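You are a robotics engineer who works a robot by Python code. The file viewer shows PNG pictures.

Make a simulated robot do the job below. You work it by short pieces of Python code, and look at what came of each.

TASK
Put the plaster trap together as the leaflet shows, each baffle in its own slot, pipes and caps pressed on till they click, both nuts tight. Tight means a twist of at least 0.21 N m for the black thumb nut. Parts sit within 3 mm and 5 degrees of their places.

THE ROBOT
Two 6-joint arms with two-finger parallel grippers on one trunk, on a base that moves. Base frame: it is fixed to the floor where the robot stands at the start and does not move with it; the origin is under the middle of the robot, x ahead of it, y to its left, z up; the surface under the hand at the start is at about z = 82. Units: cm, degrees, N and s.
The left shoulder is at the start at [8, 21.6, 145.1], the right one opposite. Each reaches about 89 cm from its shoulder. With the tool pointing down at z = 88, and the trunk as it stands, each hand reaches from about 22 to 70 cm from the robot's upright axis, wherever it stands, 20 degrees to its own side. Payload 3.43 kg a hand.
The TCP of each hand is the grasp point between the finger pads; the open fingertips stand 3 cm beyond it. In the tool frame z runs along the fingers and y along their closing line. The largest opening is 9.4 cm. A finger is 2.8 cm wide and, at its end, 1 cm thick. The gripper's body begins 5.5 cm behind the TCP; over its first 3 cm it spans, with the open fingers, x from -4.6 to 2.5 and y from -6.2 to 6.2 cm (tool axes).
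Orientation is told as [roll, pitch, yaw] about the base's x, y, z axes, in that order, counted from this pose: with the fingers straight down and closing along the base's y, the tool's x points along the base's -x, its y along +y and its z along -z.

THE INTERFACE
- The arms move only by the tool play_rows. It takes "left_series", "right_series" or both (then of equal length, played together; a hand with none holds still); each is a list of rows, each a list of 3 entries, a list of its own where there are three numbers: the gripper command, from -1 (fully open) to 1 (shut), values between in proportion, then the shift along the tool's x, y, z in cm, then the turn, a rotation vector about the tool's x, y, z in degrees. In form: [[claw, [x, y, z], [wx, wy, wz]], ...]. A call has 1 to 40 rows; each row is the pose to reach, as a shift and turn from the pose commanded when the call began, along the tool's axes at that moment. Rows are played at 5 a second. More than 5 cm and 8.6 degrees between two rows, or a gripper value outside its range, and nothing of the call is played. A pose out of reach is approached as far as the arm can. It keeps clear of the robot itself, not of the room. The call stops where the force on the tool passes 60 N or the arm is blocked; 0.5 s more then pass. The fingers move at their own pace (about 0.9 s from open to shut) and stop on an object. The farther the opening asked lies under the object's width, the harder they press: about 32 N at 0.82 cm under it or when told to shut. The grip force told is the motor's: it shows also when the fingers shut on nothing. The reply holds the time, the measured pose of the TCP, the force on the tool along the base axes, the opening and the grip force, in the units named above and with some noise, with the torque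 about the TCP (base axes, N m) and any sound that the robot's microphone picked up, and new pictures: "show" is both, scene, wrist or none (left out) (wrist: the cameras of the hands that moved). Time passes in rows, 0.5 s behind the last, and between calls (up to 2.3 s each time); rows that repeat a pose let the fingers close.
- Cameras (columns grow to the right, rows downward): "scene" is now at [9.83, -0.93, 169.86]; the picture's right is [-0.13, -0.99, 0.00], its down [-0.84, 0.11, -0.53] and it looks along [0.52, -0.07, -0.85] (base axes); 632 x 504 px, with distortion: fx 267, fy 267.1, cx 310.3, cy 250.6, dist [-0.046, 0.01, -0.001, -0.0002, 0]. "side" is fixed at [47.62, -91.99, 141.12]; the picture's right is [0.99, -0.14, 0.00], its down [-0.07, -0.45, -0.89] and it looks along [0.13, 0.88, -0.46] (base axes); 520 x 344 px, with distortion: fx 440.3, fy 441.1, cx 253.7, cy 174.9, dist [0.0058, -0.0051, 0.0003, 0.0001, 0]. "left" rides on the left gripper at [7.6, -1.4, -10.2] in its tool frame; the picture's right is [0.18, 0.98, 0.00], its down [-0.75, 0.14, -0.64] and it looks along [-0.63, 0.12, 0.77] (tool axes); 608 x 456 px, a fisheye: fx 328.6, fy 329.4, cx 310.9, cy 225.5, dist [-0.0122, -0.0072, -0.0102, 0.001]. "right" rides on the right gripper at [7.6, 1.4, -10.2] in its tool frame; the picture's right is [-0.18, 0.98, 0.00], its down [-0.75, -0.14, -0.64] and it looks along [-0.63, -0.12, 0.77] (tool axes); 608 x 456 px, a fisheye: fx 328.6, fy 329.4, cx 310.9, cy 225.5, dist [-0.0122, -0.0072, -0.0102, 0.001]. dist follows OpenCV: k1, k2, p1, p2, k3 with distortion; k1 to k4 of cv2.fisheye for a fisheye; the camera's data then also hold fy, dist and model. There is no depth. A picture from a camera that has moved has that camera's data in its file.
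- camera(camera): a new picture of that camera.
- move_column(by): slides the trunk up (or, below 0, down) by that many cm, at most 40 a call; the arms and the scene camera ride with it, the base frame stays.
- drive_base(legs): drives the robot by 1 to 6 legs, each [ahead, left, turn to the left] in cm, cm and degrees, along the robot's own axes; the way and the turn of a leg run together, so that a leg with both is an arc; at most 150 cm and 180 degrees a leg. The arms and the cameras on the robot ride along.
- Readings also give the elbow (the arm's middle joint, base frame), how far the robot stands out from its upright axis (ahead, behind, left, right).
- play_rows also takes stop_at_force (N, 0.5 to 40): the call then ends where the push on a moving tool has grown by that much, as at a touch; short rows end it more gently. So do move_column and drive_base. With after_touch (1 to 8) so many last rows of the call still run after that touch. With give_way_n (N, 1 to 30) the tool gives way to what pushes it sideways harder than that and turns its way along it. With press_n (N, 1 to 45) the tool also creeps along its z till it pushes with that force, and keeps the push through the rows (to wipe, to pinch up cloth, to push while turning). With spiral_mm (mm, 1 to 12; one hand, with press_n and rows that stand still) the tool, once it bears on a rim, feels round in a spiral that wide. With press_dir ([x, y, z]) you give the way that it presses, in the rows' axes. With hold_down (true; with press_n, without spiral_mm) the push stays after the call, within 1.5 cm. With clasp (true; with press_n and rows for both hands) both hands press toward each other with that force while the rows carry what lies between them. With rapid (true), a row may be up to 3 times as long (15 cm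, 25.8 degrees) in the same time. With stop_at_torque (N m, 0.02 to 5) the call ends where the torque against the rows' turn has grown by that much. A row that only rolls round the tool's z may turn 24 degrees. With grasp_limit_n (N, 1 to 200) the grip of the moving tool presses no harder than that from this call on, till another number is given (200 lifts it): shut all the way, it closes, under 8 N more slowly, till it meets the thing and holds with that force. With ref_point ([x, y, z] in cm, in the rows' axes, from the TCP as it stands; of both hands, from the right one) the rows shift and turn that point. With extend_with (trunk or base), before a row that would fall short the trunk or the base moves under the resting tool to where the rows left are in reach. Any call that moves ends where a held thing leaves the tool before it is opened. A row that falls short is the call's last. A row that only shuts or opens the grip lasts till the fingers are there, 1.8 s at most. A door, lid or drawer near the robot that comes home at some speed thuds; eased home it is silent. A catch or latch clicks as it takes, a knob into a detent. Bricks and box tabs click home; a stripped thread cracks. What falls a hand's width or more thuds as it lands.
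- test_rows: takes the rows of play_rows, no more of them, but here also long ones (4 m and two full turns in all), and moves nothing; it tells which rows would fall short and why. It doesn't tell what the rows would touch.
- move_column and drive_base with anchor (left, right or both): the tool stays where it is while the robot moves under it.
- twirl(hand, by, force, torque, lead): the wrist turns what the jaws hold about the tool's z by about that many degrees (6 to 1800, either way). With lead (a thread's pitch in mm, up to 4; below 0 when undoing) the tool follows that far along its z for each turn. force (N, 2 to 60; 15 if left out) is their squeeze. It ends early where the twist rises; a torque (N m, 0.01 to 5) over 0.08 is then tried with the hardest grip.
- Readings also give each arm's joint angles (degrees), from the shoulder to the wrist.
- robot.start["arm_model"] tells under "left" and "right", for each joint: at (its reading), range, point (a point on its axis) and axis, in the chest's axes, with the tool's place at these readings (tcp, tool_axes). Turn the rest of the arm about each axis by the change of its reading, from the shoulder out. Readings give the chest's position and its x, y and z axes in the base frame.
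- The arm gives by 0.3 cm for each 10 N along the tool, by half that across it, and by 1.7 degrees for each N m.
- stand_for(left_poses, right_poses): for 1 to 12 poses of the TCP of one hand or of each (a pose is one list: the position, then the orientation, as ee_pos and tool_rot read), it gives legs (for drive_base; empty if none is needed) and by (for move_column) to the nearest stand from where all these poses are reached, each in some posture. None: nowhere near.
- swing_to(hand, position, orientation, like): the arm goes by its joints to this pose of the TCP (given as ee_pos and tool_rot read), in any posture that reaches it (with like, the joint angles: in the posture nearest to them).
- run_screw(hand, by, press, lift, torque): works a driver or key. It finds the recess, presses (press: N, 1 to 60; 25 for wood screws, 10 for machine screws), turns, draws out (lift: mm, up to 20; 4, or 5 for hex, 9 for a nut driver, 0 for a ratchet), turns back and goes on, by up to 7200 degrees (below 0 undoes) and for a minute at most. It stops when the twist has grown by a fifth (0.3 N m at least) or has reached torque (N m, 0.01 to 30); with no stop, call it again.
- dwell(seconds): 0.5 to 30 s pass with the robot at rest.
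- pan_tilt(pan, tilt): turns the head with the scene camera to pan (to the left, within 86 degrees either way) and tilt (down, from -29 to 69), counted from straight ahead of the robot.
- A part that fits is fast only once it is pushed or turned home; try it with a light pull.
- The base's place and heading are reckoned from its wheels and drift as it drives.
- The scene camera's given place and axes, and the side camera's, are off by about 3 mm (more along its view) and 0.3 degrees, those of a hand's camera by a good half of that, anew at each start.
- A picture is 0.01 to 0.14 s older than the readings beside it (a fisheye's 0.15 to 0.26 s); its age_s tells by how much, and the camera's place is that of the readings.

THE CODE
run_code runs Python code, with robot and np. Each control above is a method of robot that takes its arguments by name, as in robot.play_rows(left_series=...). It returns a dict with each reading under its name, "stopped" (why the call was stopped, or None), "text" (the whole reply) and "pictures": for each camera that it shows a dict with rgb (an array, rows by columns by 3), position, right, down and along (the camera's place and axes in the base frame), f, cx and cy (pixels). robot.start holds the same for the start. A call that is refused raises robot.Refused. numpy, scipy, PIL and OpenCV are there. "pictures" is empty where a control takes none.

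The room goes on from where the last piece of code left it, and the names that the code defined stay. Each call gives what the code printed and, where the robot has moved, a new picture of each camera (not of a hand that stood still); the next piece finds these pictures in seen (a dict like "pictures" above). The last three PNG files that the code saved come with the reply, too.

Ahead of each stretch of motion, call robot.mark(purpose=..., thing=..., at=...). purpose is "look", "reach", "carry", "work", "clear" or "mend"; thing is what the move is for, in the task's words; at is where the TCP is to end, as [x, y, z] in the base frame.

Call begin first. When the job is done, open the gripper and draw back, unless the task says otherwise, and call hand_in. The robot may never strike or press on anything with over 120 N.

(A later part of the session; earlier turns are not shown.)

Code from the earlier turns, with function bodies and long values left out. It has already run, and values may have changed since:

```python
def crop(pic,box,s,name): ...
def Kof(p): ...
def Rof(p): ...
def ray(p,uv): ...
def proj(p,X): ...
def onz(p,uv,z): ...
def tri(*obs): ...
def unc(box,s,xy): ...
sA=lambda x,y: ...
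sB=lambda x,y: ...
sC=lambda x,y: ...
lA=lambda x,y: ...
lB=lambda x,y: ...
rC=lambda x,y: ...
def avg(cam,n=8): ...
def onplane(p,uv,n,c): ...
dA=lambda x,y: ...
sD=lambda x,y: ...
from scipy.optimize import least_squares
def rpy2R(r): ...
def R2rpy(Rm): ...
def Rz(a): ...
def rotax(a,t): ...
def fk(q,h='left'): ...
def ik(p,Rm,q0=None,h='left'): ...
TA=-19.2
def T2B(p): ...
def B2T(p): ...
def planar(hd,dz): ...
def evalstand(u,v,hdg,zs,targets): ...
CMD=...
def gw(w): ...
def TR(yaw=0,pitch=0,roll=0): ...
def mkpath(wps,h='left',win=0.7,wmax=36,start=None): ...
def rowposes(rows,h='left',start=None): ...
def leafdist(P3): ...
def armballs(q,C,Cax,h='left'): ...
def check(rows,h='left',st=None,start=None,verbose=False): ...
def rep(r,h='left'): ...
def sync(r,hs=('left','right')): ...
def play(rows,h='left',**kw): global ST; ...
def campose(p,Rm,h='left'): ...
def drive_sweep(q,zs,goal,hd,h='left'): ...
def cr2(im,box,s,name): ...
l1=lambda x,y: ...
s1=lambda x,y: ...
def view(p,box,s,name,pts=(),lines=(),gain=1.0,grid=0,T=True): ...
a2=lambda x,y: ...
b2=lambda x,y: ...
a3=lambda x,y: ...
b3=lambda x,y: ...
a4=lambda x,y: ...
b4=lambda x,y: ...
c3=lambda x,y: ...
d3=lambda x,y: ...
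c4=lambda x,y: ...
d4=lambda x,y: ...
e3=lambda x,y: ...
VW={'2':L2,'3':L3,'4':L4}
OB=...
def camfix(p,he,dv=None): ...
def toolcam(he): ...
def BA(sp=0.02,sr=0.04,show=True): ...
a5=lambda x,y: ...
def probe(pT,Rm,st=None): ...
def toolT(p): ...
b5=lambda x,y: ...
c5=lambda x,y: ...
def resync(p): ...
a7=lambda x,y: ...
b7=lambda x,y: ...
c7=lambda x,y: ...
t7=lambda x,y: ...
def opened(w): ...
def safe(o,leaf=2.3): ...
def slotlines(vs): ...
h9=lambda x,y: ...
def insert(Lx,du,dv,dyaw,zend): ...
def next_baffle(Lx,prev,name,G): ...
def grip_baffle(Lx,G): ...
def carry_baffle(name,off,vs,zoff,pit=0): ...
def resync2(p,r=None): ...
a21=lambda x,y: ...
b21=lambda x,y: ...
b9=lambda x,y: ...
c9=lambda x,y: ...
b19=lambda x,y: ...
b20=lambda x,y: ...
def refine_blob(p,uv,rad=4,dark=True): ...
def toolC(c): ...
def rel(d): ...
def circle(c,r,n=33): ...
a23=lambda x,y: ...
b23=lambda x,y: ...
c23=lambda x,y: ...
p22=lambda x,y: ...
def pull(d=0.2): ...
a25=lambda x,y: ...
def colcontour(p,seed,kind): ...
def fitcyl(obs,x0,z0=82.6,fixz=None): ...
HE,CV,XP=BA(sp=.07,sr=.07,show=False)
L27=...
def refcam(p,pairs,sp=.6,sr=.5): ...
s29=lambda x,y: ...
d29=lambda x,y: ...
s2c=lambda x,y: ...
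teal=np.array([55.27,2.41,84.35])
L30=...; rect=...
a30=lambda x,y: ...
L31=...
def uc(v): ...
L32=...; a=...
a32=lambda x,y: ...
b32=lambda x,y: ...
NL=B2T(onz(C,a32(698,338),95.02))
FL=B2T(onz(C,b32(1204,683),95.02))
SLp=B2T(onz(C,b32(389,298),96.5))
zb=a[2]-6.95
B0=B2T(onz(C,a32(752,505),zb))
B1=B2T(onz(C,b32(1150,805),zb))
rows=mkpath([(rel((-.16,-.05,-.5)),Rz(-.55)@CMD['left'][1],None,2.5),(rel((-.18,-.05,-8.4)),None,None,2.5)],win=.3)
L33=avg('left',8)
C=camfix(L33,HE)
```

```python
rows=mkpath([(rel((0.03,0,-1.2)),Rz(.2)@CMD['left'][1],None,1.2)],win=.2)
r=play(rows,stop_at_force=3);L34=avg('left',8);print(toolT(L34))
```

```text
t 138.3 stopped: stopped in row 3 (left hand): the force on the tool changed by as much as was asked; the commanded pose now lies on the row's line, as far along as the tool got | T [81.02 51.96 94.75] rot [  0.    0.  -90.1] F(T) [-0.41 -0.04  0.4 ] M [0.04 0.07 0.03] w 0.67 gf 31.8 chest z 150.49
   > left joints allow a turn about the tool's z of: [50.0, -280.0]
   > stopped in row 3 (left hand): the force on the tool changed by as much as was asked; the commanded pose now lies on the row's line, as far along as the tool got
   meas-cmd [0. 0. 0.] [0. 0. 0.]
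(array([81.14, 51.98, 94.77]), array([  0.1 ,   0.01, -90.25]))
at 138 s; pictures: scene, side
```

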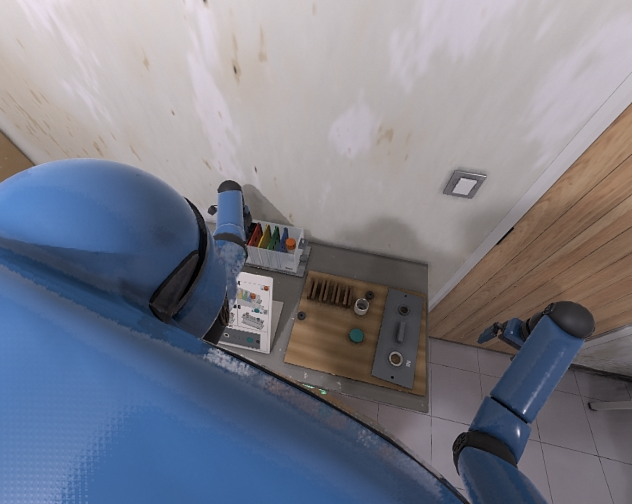

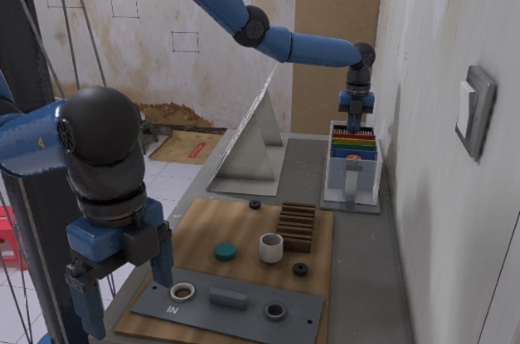

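```python
VW['32']=L32
for k,uv in dict(cornerNL=a32(698,338),cornerFL=b32(1204,683),sL=b32(389,298),blkL2=b32(129,20)).items(): OB[k]['32']=uv
VW['33']=L33;a33=lambda x,y:unc((130,0),3.6,(x,y))
for k,uv in dict(cornerNL=a33(46,308),cornerFL=a33(1319,520),sL=a33(780,272),blkL2=a33(560,40)).items(): OB[k]['33']=uv
VW['27']=L27;a27=lambda x,y:unc((230,0),7,(x,y))
for k,uv in dict(sR=a27(688,450),blk=a27(432,153),blkR2=a27(1007,268),nutL=refine_blob(L27,(563,68),5)).items(): OB[k]['27']=uv
VW['30']=L30;OB['nutL']['30']=a30(1068,758)
OB['lidhole2']={'21':b21(888,216),'30':refine_blob(L30,(61,235),5)}
del OB['ledge0'];OB['cornerFL'].pop('4');OB['cornerFL'].pop('5')
HE,CV,XP=BA(sp=.07,sr=.07,show=False)
for k in ('sR','sL','corner','cornerNR','cornerNL','cornerFL','nutL','nutR','lidhole','lidhole2','lidcorner','lidcorner2','collar','cup','spot2','spot3','spot5','spot6'): print(k,XP[k],[round(float(np.linalg.norm(proj(CV[v],T2B(XP[k]))-uv)),1) for v,uv in OB[k].items()])
print('stud dist',np.linalg.norm((XP['sL']-XP['sR'])[:2]),'hole dist',np.linalg.norm((XP['lidhole']-XP['lidhole2'])[:2]))
for q in ((295,212),(378,212)): print('handle top end',B2T(onz(CV['9'],b9(*q),85.3)))
print('handle foot',B2T(onz(CV['9'],b9(487,165),83.35)))
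view(CV['20'],(300,50,608,320),4,'a.png',lines=[[(75.4,v,94.75),(87,v+.1,94.75)] for v in (36.31,40.0,43.66,47.33)],gain=1.3)
```

```text
he [ 0.26  0.04 -0.2  -0.   -0.07 -0.02] sd [0.04 0.03 0.11 0.06 0.08 0.06] fing [1.42 3.06 0.1 ] cost 94.7 n 234
[[ 0.07  0.06 -0.05  0.   -0.03  0.02]
 [ 0.02  0.02  0.01 -0.14 -0.02 -0.01]
 [ 0.07  0.01  0.01  0.09 -0.02  0.  ]
 [ 0.02 -0.09 -0.04  0.03 -0.01  0.  ]
 [ 0.07  0.02 -0.1   0.01 -0.04  0.05]
 [-0.02 -0.09 -0.02 -0.01  0.04 -0.01]
 [-0.08 -0.03  0.09 -0.04  0.04 -0.03]
 [ 0.    0.02  0.04  0.02  0.03 -0.01]
 [-0.   -0.05  0.01 -0.02 -0.   -0.01]
 [ 0.    0.08  0.02  0.03  0.01  0.  ]
 [-0.04 -0.02 -0.09 -0.03  0.02 -0.03]
 [-0.09  0.    0.07  0.05  0.07  0.01]
 [-0.05 -0.02 -0.01 -0.01  0.02  0.01]
 [ 0.13  0.04  0.03 -0.01 -0.08  0.  ]
 [-0.01  0.03  0.    0.01  0.01  0.02]
 [ 0.    0.04  0.08  0.   -0.01 -0.02]
 [-0.01 -0.02 -0.01 -0.01 -0.02 -0.  ]
 [-0.06  0.01 -0.03 -0.    0.03 -0.01]]
sR [81.33 27.91 96.45] [0.5, 1.0, 0.2, 0.3, 0.3, 0.5]
sL [81.1  57.96 96.47] [0.3, 0.3, 0.2, 0.2, 0.1]
corner [87.97 29.36 94.85] [0.1, 0.5, 0.4, 0.1]
cornerNR [74.74 29.24 94.86] [0.4, 0.2]
cornerNL [74.51 56.5  94.93] [0.4, 0.2, 0.3, 0.1]
cornerFL [87.81 56.56 94.71] [0.2, 0.3, 0.2]
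nutL [57.8  22.6  84.06] [0.0, 0.2, 0.3, 0.4, 0.1, 0.2]
nutR [71.58 -0.37 84.04] [0.2, 0.2, 0.6, 0.2, 0.2, 0.4, 0.1, 0.3]
lidhole [ 74.54 -13.63  83.32] [0.1, 0.1, 0.1, 0.1, 0.2, 0.1, 0.2]
lidhole2 [ 44.69 -10.74  83.31] [0.1, 0.1]
lidcorner [76.58 -7.2  83.41] [0.1, 0.3, 0.2, 0.3, 0.1]
lidcorner2 [43.87 -4.1  83.25] [0.7, 0.3]
collar [ 68.41 -13.02  84.27] [0.6, 0.6, 0.2]
cup [65.16  2.42 87.78] [0.4, 0.6, 0.3]
spot2 [69.14 45.19 81.8 ] [0.2, 0.2, 0.0]
spot3 [69.38 39.78 81.86] [0.0, 0.2, 0.2]
spot5 [71.71 45.1  81.8 ] [0.0, 0.2, 0.2]
spot6 [70.79 37.24 81.85] [0.1, 0.1, 0.0]
stud dist 30.05444841195612 hole dist 29.986443821424952
handle top end [ 63.07 -13.64  85.3 ]
handle top end [ 63.25 -12.1   85.3 ]
handle foot [ 63.01 -11.65  83.35]
at 138 s; pictures: a.png
```

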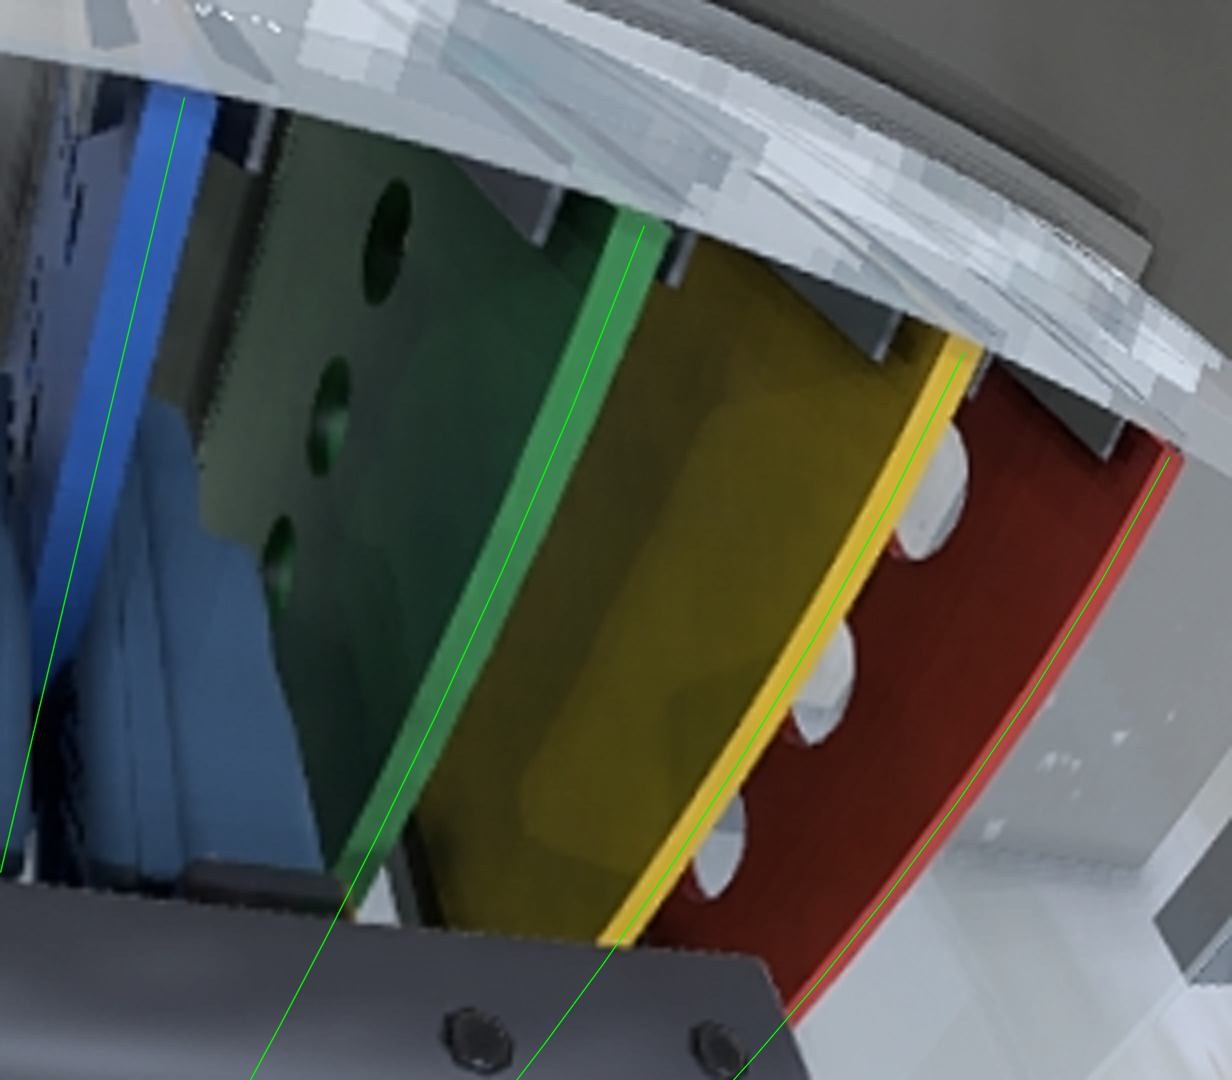

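```python
resync2(L34);p=B2T(CMD['left'][0])
robot.mark(purpose='clear',thing='basket',at=[float(x) for x in T2B((p[0],p[1],101))])
GL=np.array([59.62,-12.19,86.75])
rows,s0=opened(2.2)
rows+=mkpath([(T2B((p[0],p[1],101.3)),None,None,12),(T2B((77,28,102)),TR(-55),gw(3),22),(T2B((65,0,98)),TR(-18),gw(3.8),22),(T2B(GL+[0.5,1,7.5]),TR(-6),gw(4.0),20),(T2B(GL+[0,0,5.5]),TR(-5.5),None,8)],start=s0,wmax=40)
o=check(rows);print(o[:,7].round(1))
if safe(o):
    robot.mark(purpose='reach',thing='lid',at=[float(x) for x in T2B(GL)])
    r=play(rows);L35=avg('left',12);print(toolT(L35));S35=avg('scene',12)
    C=camfix(L35,HE)
    view(C,(130,0,510,290),3.6,'a.png',[XP['collar'],(50.75,-11.33,84.2)],lines=[rect(GL,-5.53,33,13.2,83.33),rect(GL,-5.53,7,1.6,85.7)],gain=1.4)
    view(S35,(215,205,325,285),11,'b.png',gain=1.2)
```

```text
25 rows; q min [ -29.   12.   41.   -0. -106. -116.] max [ 50.  38.  93.   0. -80.  48.] ikerr 0.00 leaflet 4.1 wall 4.1
[ 7.1  7.1  7.1  7.3  7.6  7.2  6.1  5.2  4.6  4.2  4.1  4.6  5.8  7.3  9.1 10.9 12.8 14.8 16.4 17.9 19.3 20.4 20.9 21.1 21.1]
t 144.2 stopped: None | T [ 59.7  -12.17  92.08] rot [ 0.1  0.3 -5.3] F(T) [0.34 0.86 0.  ] M [-0.01 -0.    0.04] w 3.97 gf 0.1 chest z 150.49
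   > left joints allow a turn about the tool's z of: [220.0, -120.0]
   meas-cmd [ 0.08  0.02 -0.17] [0.22 0.23 0.2 ]
(array([ 59.76, -12.28,  92.09]), array([ 0.07,  0.25, -5.22]))
at 144 s; pictures: scene, left, side, a.png, b.png
```

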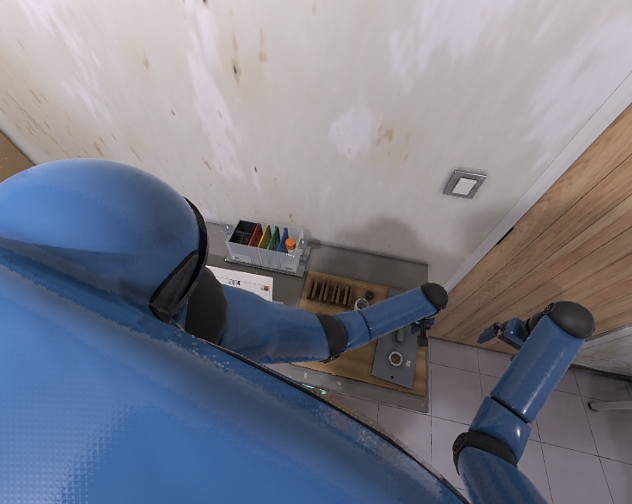

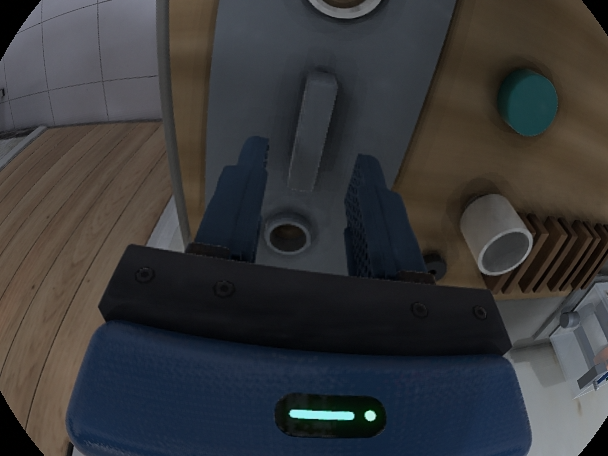

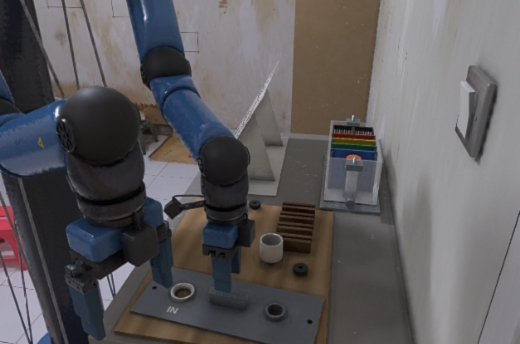

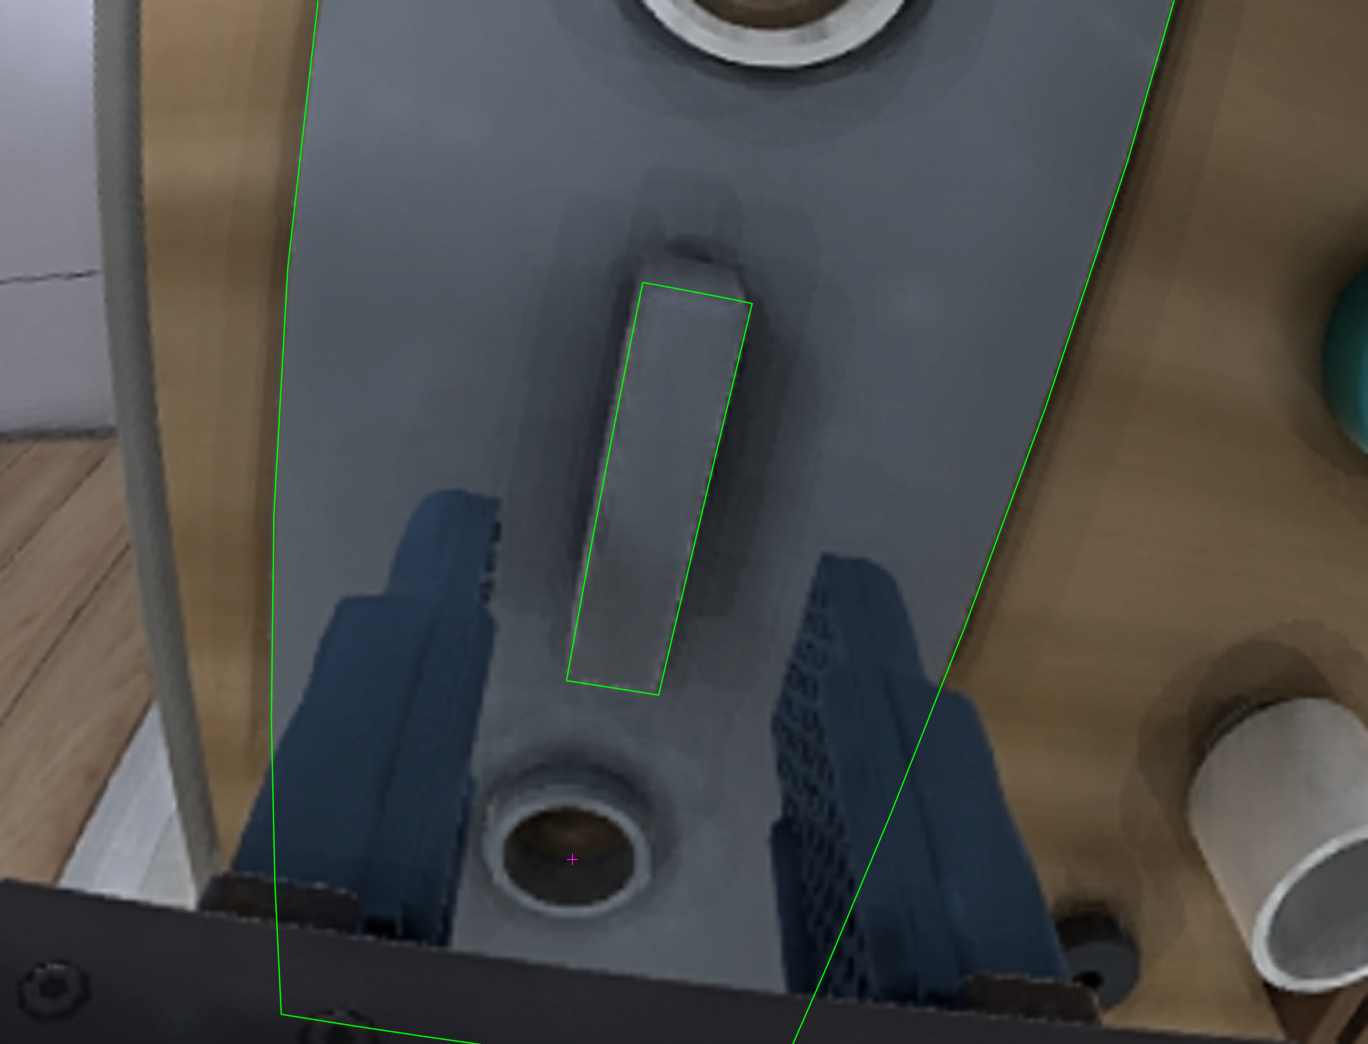

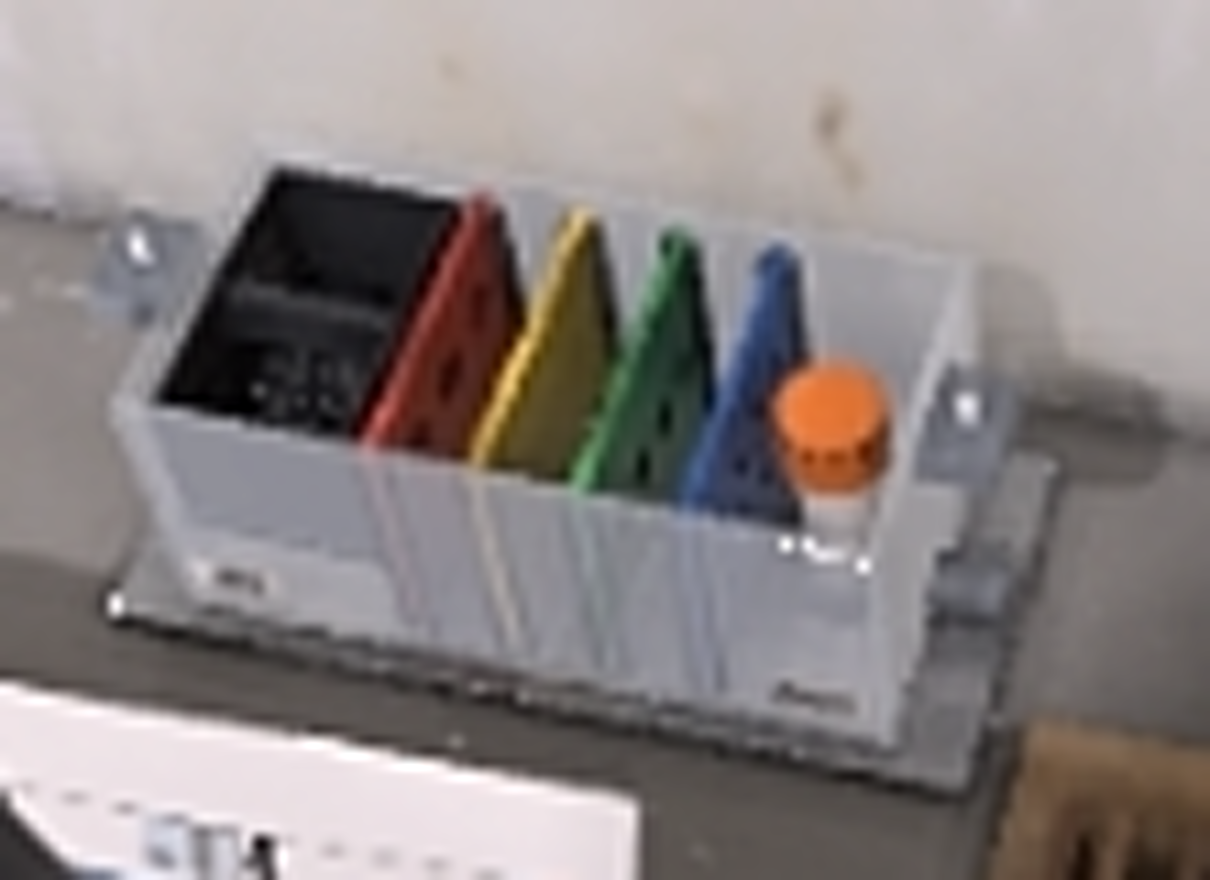

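```python
rows=mkpath([(rel((-.14,.04,-1.8)),Rz(-.3)@CMD['left'][1],None,6),(rel((-.14,.04,86.75-92.09)),None,gw(3.0),6)],win=.5)
rows+= [[1.0]+rows[-1][1:]]
r=play(rows,stop_at_force=10);L36=avg('left',12);print(toolT(L36))
C=camfix(L36,HE);a,Rt=toolC(C)
view(C,(100,0,520,290),3.3,'a.png',[XP['collar'],XP['cup'],teal],lines=[rect(GL,-5.53,33,13.2,83.33),rect(GL,-5.53,7,1.6,85.7)],gain=1.4)
```

```text
t 147.6 stopped: None | T [ 59.82 -12.21  86.82] rot [ 0.1  0.  -5.7] F(T) [-0.4  -0.67 -0.6 ] M [-0.05  0.02  0.01] w 1.57 gf 31.8 chest z 150.49
   > left joints allow a turn about the tool's z of: [220.0, -120.0]
   meas-cmd [ 0.34 -0.06 -0.09] [ 0.09 -0.04  0.1 ]
(array([ 59.81, -12.27,  86.86]), array([ 0.05,  0.08, -5.77]))
at 148 s; pictures: scene, left, side, a.png
```

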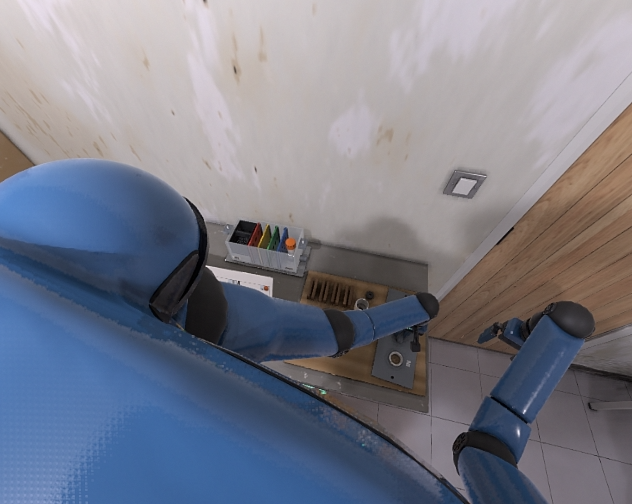

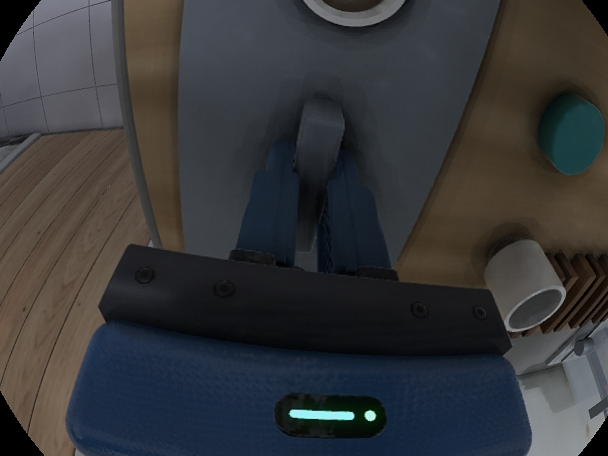

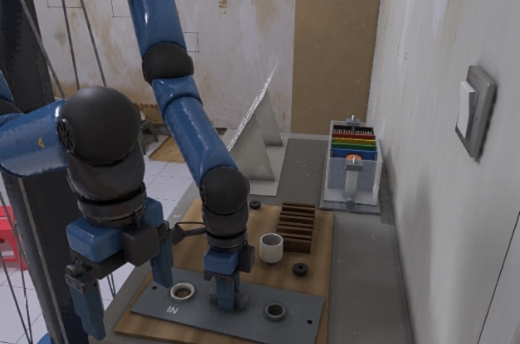

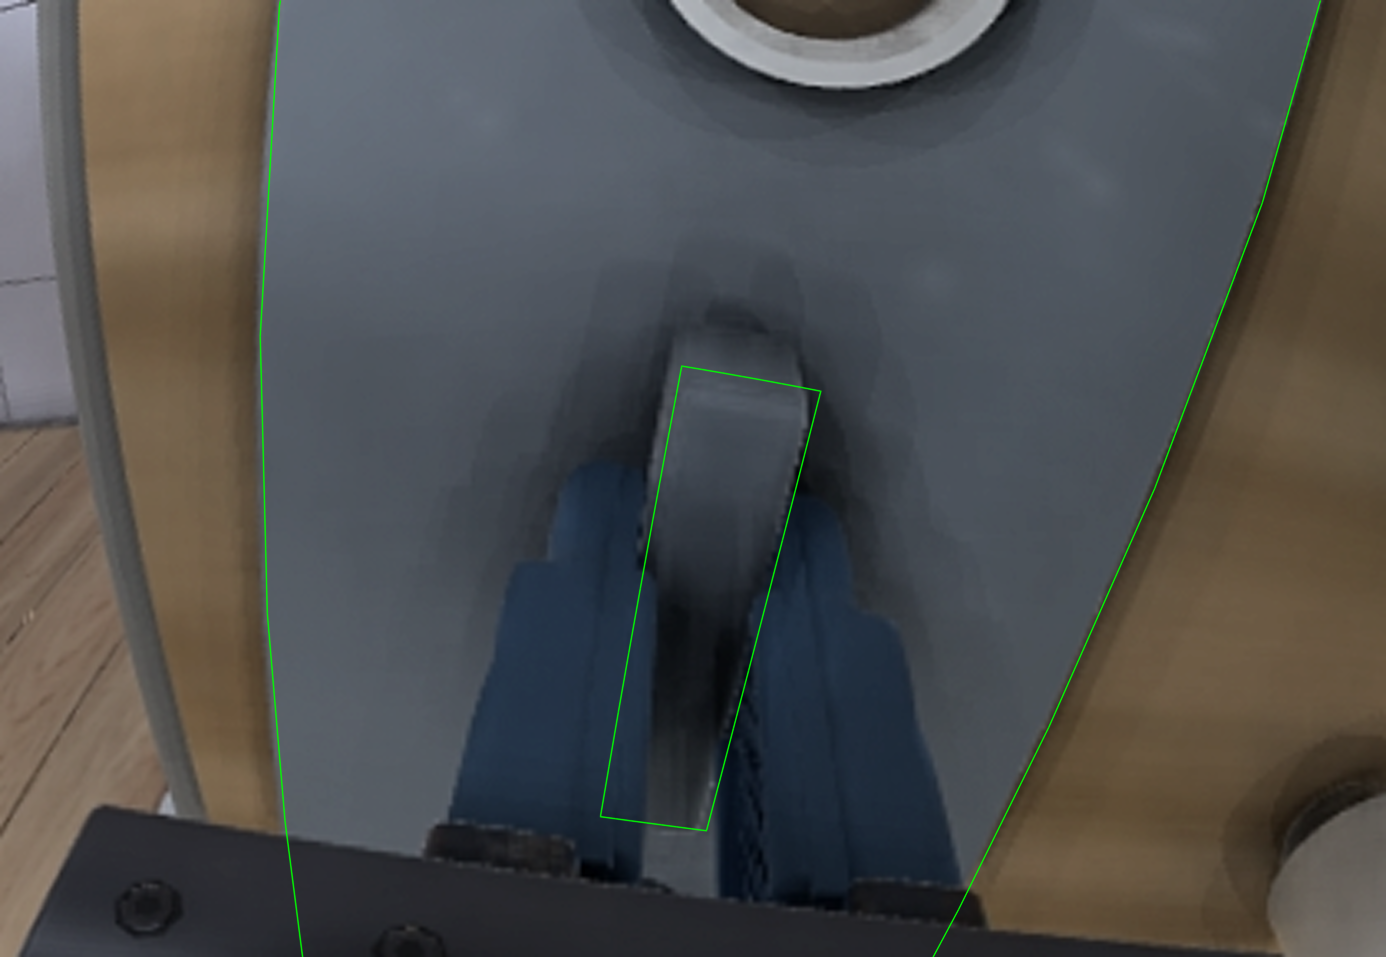

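```python
C35=camfix(L35,HE)
view(C35,(270,55,360,205),8,'a.png',gain=2)
view(C,(280,0,420,140),8,'b.png',gain=2)
view(camfix(L31,HE),(10,220,130,340),9,'c.png',gain=1.6)
```

```text
at 148 s; pictures: a.png, b.png, c.png
```

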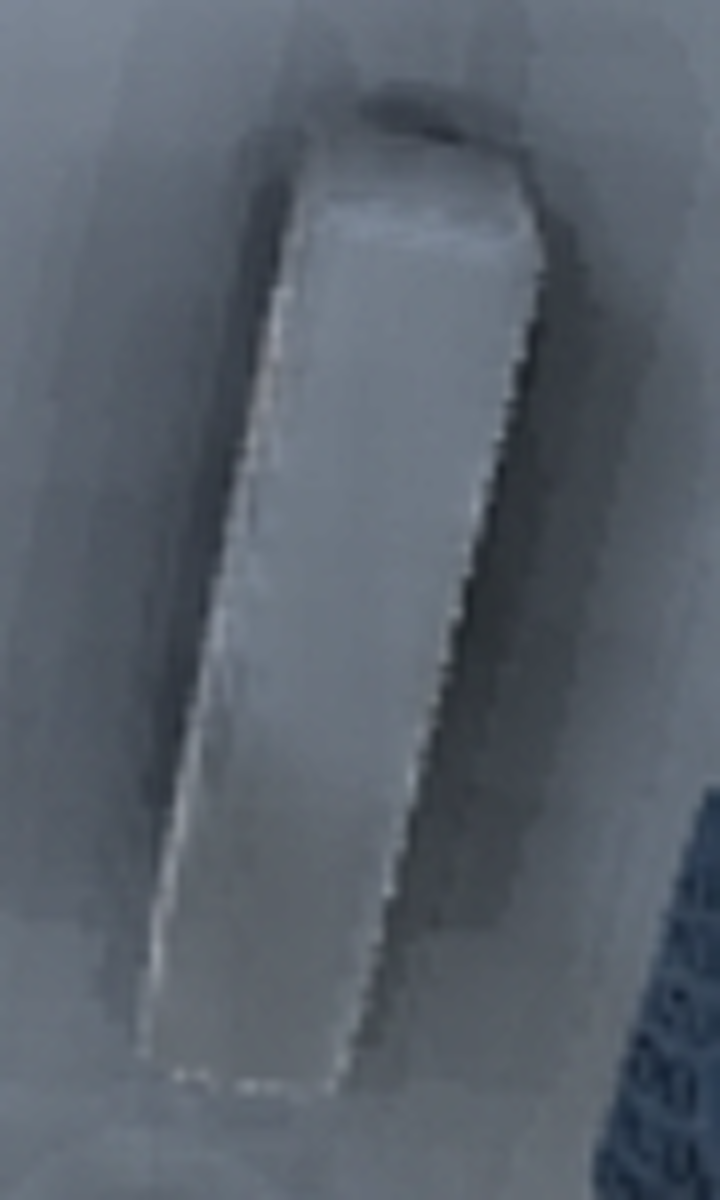

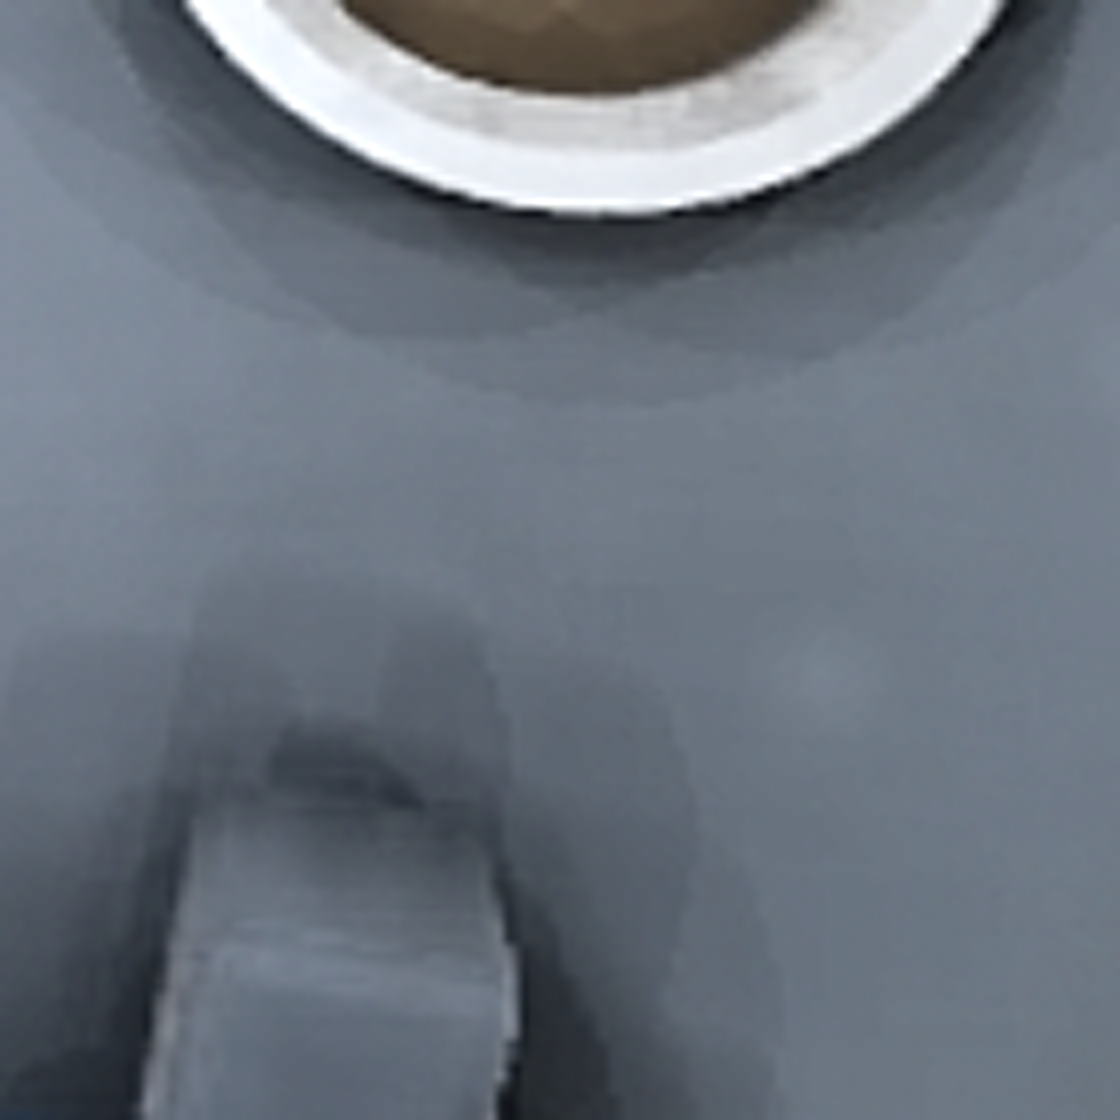

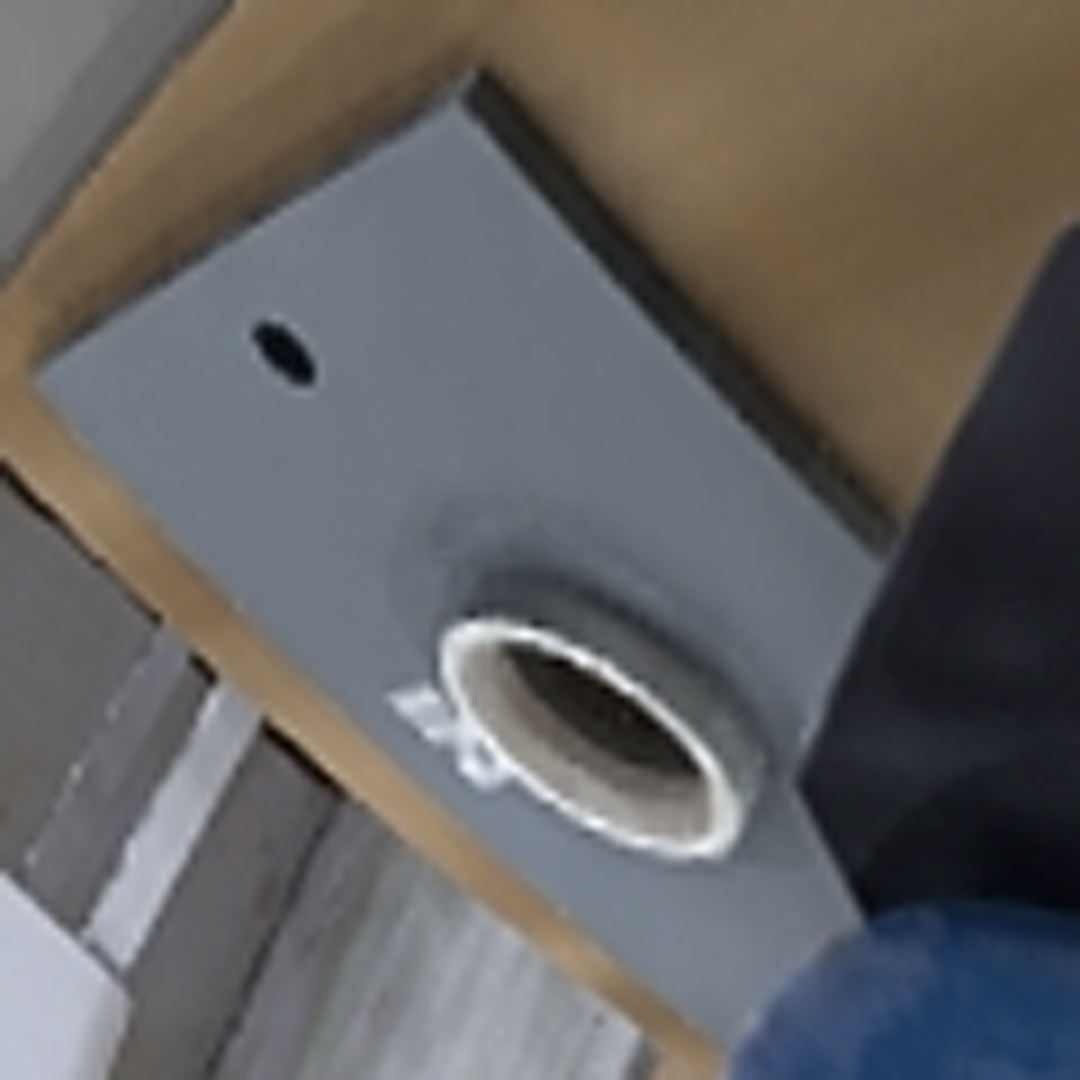

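```python
from scipy.ndimage import map_coordinates,gaussian_filter
def edges(c,Xs,z,rng=5,chan=None,sign=0):
    g=c['rgb'].astype(float);g=g.mean(2) if chan is None else g@np.array(chan);g=gaussian_filter(g,.6)
    U=proj(c,[T2B(x) for x in Xs]);T=np.gradient(U,axis=0);N=np.c_[T[:,1],-T[:,0]];N/=np.linalg.norm(N,axis=1)[:,None];out=[]
    s=np.arange(-rng,rng+.01,.1)
    for u,n in zip(U,N):
        pts=u+s[:,None]*n
        if pts.min()<1 or pts[:,0].max()>606 or pts[:,1].max()>454: continue
        v=np.gradient(map_coordinates(g,[pts[:,1],pts[:,0]],order=3));v=np.abs(v) if sign==0 else v*sign;k=v.argmax()
        if 2<k<len(s)-3: out.append(B2T(onz(c,pts[k],z)))
    return np.array(out)
def fitcirc(Pn,r=None):
    f=(lambda x:np.hypot(*(Pn[:,:2]-x[:2]).T)-(x[2] if r is None else r))
    s=least_squares(f,np.r_[Pn[:,:2].mean(0)+.01,2.0] ,loss='soft_l1',f_scale=.03);return s.x,np.median(np.abs(s.fun))
VW['35']=L35;a35=lambda x,y:unc((130,0),3.6,(x,y))
OB['collar']['35']=a35(568,857);OB['nutR']['35']=a35(1091,980)
VW['31']=L31;c31=lambda x,y:unc((10,220),9,(x,y))
OB['lidhole2']['31']=c31(283,352);OB['lidcorner2']['31']=c31(458,96);OB['nutL']['31']=unc((130,20),3.6,(1099,807))
OB['INring']={'21':b21(757,70),'31':c31(594,738)}
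HE,CV,XP=BA(sp=.07,sr=.07,show=False)
for k in ('lidhole','lidhole2','collar','INring','lidcorner','lidcorner2'): print(k,XP[k],[round(float(np.linalg.norm(proj(CV[v],T2B(XP[k]))-uv)),1) for v,uv in OB[k].items()])
LC=(XP['lidhole']+XP['lidhole2'])/2;e1=(XP['lidhole']-XP['lidhole2']);e1[2]=0;e1/=np.linalg.norm(e1);e2=np.array([-e1[1],e1[0],0]);print('lid centre',LC,np.degrees(np.arctan2(e1[1],e1[0])))
print('collar along',(XP['collar']-LC)@e1,(XP['collar']-LC)@e2,'ring',(XP['INring']-LC)@e1,(XP['INring']-LC)@e2)
def lidmeas(c,ctr,ang,ztop):
    E1=np.array([np.cos(np.radians(ang)),np.sin(np.radians(ang)),0]);E2=np.array([-E1[1],E1[0],0]);c0=np.array([ctr[0],ctr[1],ztop]);o=[]
    for sgn in (-1,1):
        Pn=edges(c,[c0+t*E1+sgn*6.6*E2 for t in np.linspace(-7,2.5,40)],ztop,rng=4,chan=(-1,0,1))
        al=(Pn-c0)@E1;ac=(Pn-c0)@E2;k=np.polyfit(al,ac,1);o.append(k);print('  edge',sgn,len(Pn),'angle %.2f off %.3f'%(np.degrees(k[0]),k[1]),np.std(ac-np.polyval(k,al)).round(3))
    rc=c0-9*E1+[0,0,RZ]
    Pn=edges(c,[rc+RR*(np.cos(t)*E1+np.sin(t)*E2) for t in np.radians(np.linspace(-50,50,41))],ztop+RZ,rng=5,sign=0)
    s=least_squares(lambda x:np.hypot(*(Pn[:,:2]-x).T)-RR,rc[:2],loss='soft_l1',f_scale=.02);d=np.r_[s.x,0]-[ctr[0],ctr[1],0]
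    print('  ring',len(Pn),'along %.3f across %.3f'%(d@E1,d@E2),np.median(np.abs(s.fun)).round(3))
RZ=XP['INring'][2]-83.32;RR=2.2
Pn=edges(CV['21'],circle(XP['INring'],2.2,60),XP['INring'][2],rng=3);print(fitcirc(Pn),RZ)
hn=B2T(onz(CV['35'],unc((270,55),8,(415,215)),85.7));hf=B2T(onz(CV['35'],unc((270,55),8,(238,1086)),85.7));print('handle',(hn-LC)@e1,(hf-LC)@e1,(hn-LC)@e2,(hf-LC)@e2)
print('35');lidmeas(CV['35'],LC,-5.53,83.32)
C=camfix(L36,HE);a,Rt=toolC(C);print('36 rel tool',a,R2rpy(Rt)[2]-TA);lidmeas(C,a,R2rpy(Rt)[2]-TA,83.32)
```

```text
he [ 0.23  0.05 -0.21 -0.01 -0.03 -0.  ] sd [0.04 0.02 0.11 0.06 0.07 0.06] fing [1.4  3.05 0.1 ] cost 99.9 n 245
[[ 0.07  0.06 -0.05 -0.   -0.02  0.03]
 [ 0.01  0.03  0.01 -0.14 -0.02 -0.01]
 [ 0.06  0.02  0.02  0.09 -0.02  0.  ]
 [ 0.01 -0.08 -0.03  0.04 -0.01  0.01]
 [ 0.06  0.01 -0.1   0.01 -0.04  0.06]
 [-0.02 -0.07 -0.01 -0.02  0.05 -0.  ]
 [-0.09 -0.03  0.08 -0.04  0.04 -0.03]
 [ 0.    0.03  0.05  0.02  0.04 -0.01]
 [-0.01 -0.05  0.01 -0.02  0.   -0.01]
 [-0.01  0.09  0.02  0.04  0.01  0.01]
 [-0.05 -0.01 -0.09 -0.02  0.03 -0.03]
 [-0.09 -0.01  0.07  0.05  0.06  0.  ]
 [-0.05 -0.02 -0.01 -0.    0.02  0.01]
 [ 0.11  0.05  0.05 -0.01 -0.08  0.  ]
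 [-0.01  0.03 -0.    0.01  0.01  0.02]
 [ 0.01  0.04  0.08  0.   -0.01 -0.02]
 [-0.01 -0.03 -0.02 -0.01 -0.02 -0.01]
 [-0.07  0.04 -0.02  0.    0.04 -0.01]
 [ 0.01 -0.07 -0.04 -0.01  0.   -0.05]
 [ 0.06 -0.05 -0.02  0.01 -0.02  0.02]]
lidhole [ 74.54 -13.63  83.31] [0.1, 0.1, 0.1, 0.1, 0.2, 0.1, 0.3]
lidhole2 [ 44.66 -10.71  83.32] [0.2, 0.2, 0.0]
collar [ 68.46 -13.17  84.13] [0.7, 0.4, 0.5, 0.3]
INring [ 50.62 -11.27  83.96] [0.3, 0.3]
lidcorner [76.57 -7.19 83.41] [0.1, 0.3, 0.2, 0.3, 0.1]
lidcorner2 [43.83 -4.07 83.24] [0.7, 0.3, 0.0]
lid centre [ 59.6  -12.17  83.31] -5.5777332961081
collar along 8.917437380800754 -0.13750704050968193 ring -9.01849592576742 0.01670013316760735
(array([ 50.36, -11.39,   2.23]), np.float64(0.010333841079208872)) 0.6377164935171464
handle -3.370840789951716 3.5440045766017567 -0.1768448386297241 -0.11889348796613051
35
  edge -1 39 angle -0.36 off -6.671 0.007
  edge 1 40 angle -0.27 off 6.463 0.01
  ring 36 along -9.014 across -0.040 0.004
36 rel tool [ 59.81 -12.27  86.86] -5.770869153127169
  edge -1 40 angle -0.02 off -6.606 0.005
  edge 1 40 angle -0.02 off 6.596 0.01
  ring 40 along -9.173 across 0.011 0.003
at 148 s; pictures: none, as the robot has not moved
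```

```python
print(XP['sR'],XP['sL'])
TC=(XP['sR']+XP['sL'])/2;TANG=np.degrees(np.arctan2(*(XP['sR']-XP['sL'])[[1,0]]));print(TC,TANG)
H=np.array([TC[0],TC[1]-.16,101.5])
robot.mark(purpose='carry',thing='lid',at=[float(x) for x in T2B((H[0],H[1],99.2))])
p=B2T(CMD['left'][0]);print(p,R2rpy(CMD['left'][1])-[0,0,TA])
rows=mkpath([(T2B(p+[0,0,7]),None,None,9),(T2B((66,-5,99)),TR(-45),None,16),(T2B((76,5,102.6)),TR(-86),None,16),(T2B((80.8,15,103)),TR(TANG),None,16),(T2B((H[0],H[1]-1.2,102.9)),None,None,16),(T2B(H+[-.1,0,0]),None,None,6)],wmax=30,win=.8)
o=check(rows)
out=[]
for pp,Rm in rowposes(rows):
    X=np.array([B2T(pp+Rm@np.array([x,y,4.25])) for x in np.linspace(-16.6,16.6,9) for y in (-6.6,6.6)])
    out.append((*B2T(pp),X[:,0].max(),X[:,1].max(),X[:,2].min(),leafdist(X).min()))
print(np.array(out))
if safe(o) and np.array(out)[:,3].max()<89.5:
    r=play(rows);L37=avg('left',12);print(toolT(L37));S37=avg('scene',16);D37=avg('side',12)
    C=camfix(L37,HE);a,Rt=toolC(C);lidmeas(C,a,R2rpy(Rt)[2]-TA,a[2]-3.54)
    view(C,(0,0,300,260),4.5,'a.png',[XP[k] for k in ('spot2','spot3','spot4','spot5','spot6')],gain=1.4)
    view(S37,(215,205,325,285),11,'b.png',gain=1.2)
    view(D37,(315,100,400,190),11,'c.png',gain=1.3)
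```

```text
[81.33 27.92 96.47] [81.1  57.94 96.48]
[81.22 42.93 96.48] -89.57265451310552
[ 59.48 -12.15  86.91] [ 0.   0.  -5.8]
35 rows; q min [ -29.   21.   46.    0. -104. -106.] max [ 41.  29.  79.   0. -73.  48.] ikerr 0.00 leaflet 5.8 wall 4.0
[[ 59.48 -12.15  86.97  76.66  -3.91  82.72  33.92]
 [ 59.48 -12.15  87.49  76.66  -3.91  83.24  33.91]
 [ 59.48 -12.15  88.81  76.66  -3.91  84.56  33.91]
 [ 59.48 -12.15  90.55  76.66  -3.91  86.3   33.92]
 [ 59.52 -12.11  92.29  76.72  -3.8   88.04  33.85]
 [ 59.84 -11.75  93.74  77.2   -2.91  89.49  32.98]
 [ 60.59 -10.93  94.75  78.23  -0.89  90.5   30.92]
 [ 61.56  -9.87  95.53  79.39   1.61  91.28  28.39]
 [ 62.54  -8.79  96.3   80.39   4.03  92.05  26.02]
 [ 63.52  -7.72  97.07  81.19   6.32  92.82  23.91]
 [ 64.51  -6.64  97.83  81.81   8.46  93.58  22.12]
 [ 65.54  -5.52  98.57  82.3   10.48  94.32  20.02]
 [ 66.75  -4.27  99.22  82.78  12.47  94.97  17.59]
 [ 68.13  -2.87  99.77  83.27  14.42  95.52  15.67]
 [ 69.57  -1.43 100.29  83.66  16.23  96.04  14.63]
 [ 71.01   0.01 100.8   83.89  17.86  96.55  14.67]
 [ 72.45   1.45 101.32  83.99  19.29  97.07  14.91]
 [ 73.89   2.9  101.84  83.97  20.54  97.59  12.59]
 [ 75.33   4.51 102.31  83.99  21.82  98.06  11.21]
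 [ 76.73   6.68 102.62  84.46  23.7   98.37  10.52]
 [ 78.1    9.37 102.77  85.4   26.24  98.52  10.36]
 [ 79.42  12.22 102.88  86.44  28.98  98.63  11.07]
 [ 80.41  15.15 102.96  87.22  31.83  98.71  12.15]
 [ 80.82  18.21 102.98  87.55  34.86  98.73  12.62]
 [ 80.9   21.35 102.98  87.62  38.    98.73  12.71]
 [ 80.95  24.49 102.96  87.67  41.14  98.71  12.75]
 [ 81.    27.64 102.95  87.72  44.29  98.7   12.8 ]
 [ 81.05  30.78 102.94  87.77  47.43  98.69  12.84]
 [ 81.1   33.93 102.93  87.82  50.58  98.68  12.88]
 [ 81.15  37.06 102.91  87.87  53.71  98.66  12.93]
 [ 81.18  39.89 102.79  87.9   56.54  98.54  12.92]
 [ 81.17  41.74 102.34  87.9   58.39  98.09  12.78]
 [ 81.14  42.52 101.78  87.86  59.17  97.53  12.59]
 [ 81.12  42.75 101.53  87.84  59.4   97.28  12.49]
 [ 81.12  42.77 101.5   87.84  59.42  97.25  12.48]]
t 154.9 stopped: None | T [ 81.17  42.79 101.46] rot [ -0.1   0.1 -89.3] F(T) [-0.25 -0.19 -4.1 ] M [-0.    0.03 -0.01] w 1.57 gf 31.9 chest z 150.46
   > left joints allow a turn about the tool's z of: [60.0, -270.0]
   meas-cmd [ 0.06  0.02 -0.04] [0.13 0.06 0.27]
(array([ 81.21,  42.72, 101.56]), array([ -0.02,   0.04, -89.42]))
  edge -1 40 angle -0.12 off -6.617 0.006
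  edge 1 40 angle -0.00 off 6.580 0.012
  ring 40 along -9.166 across 0.017 0.005
at 155 s; pictures: scene, left, side, a.png, b.png, c.png
```

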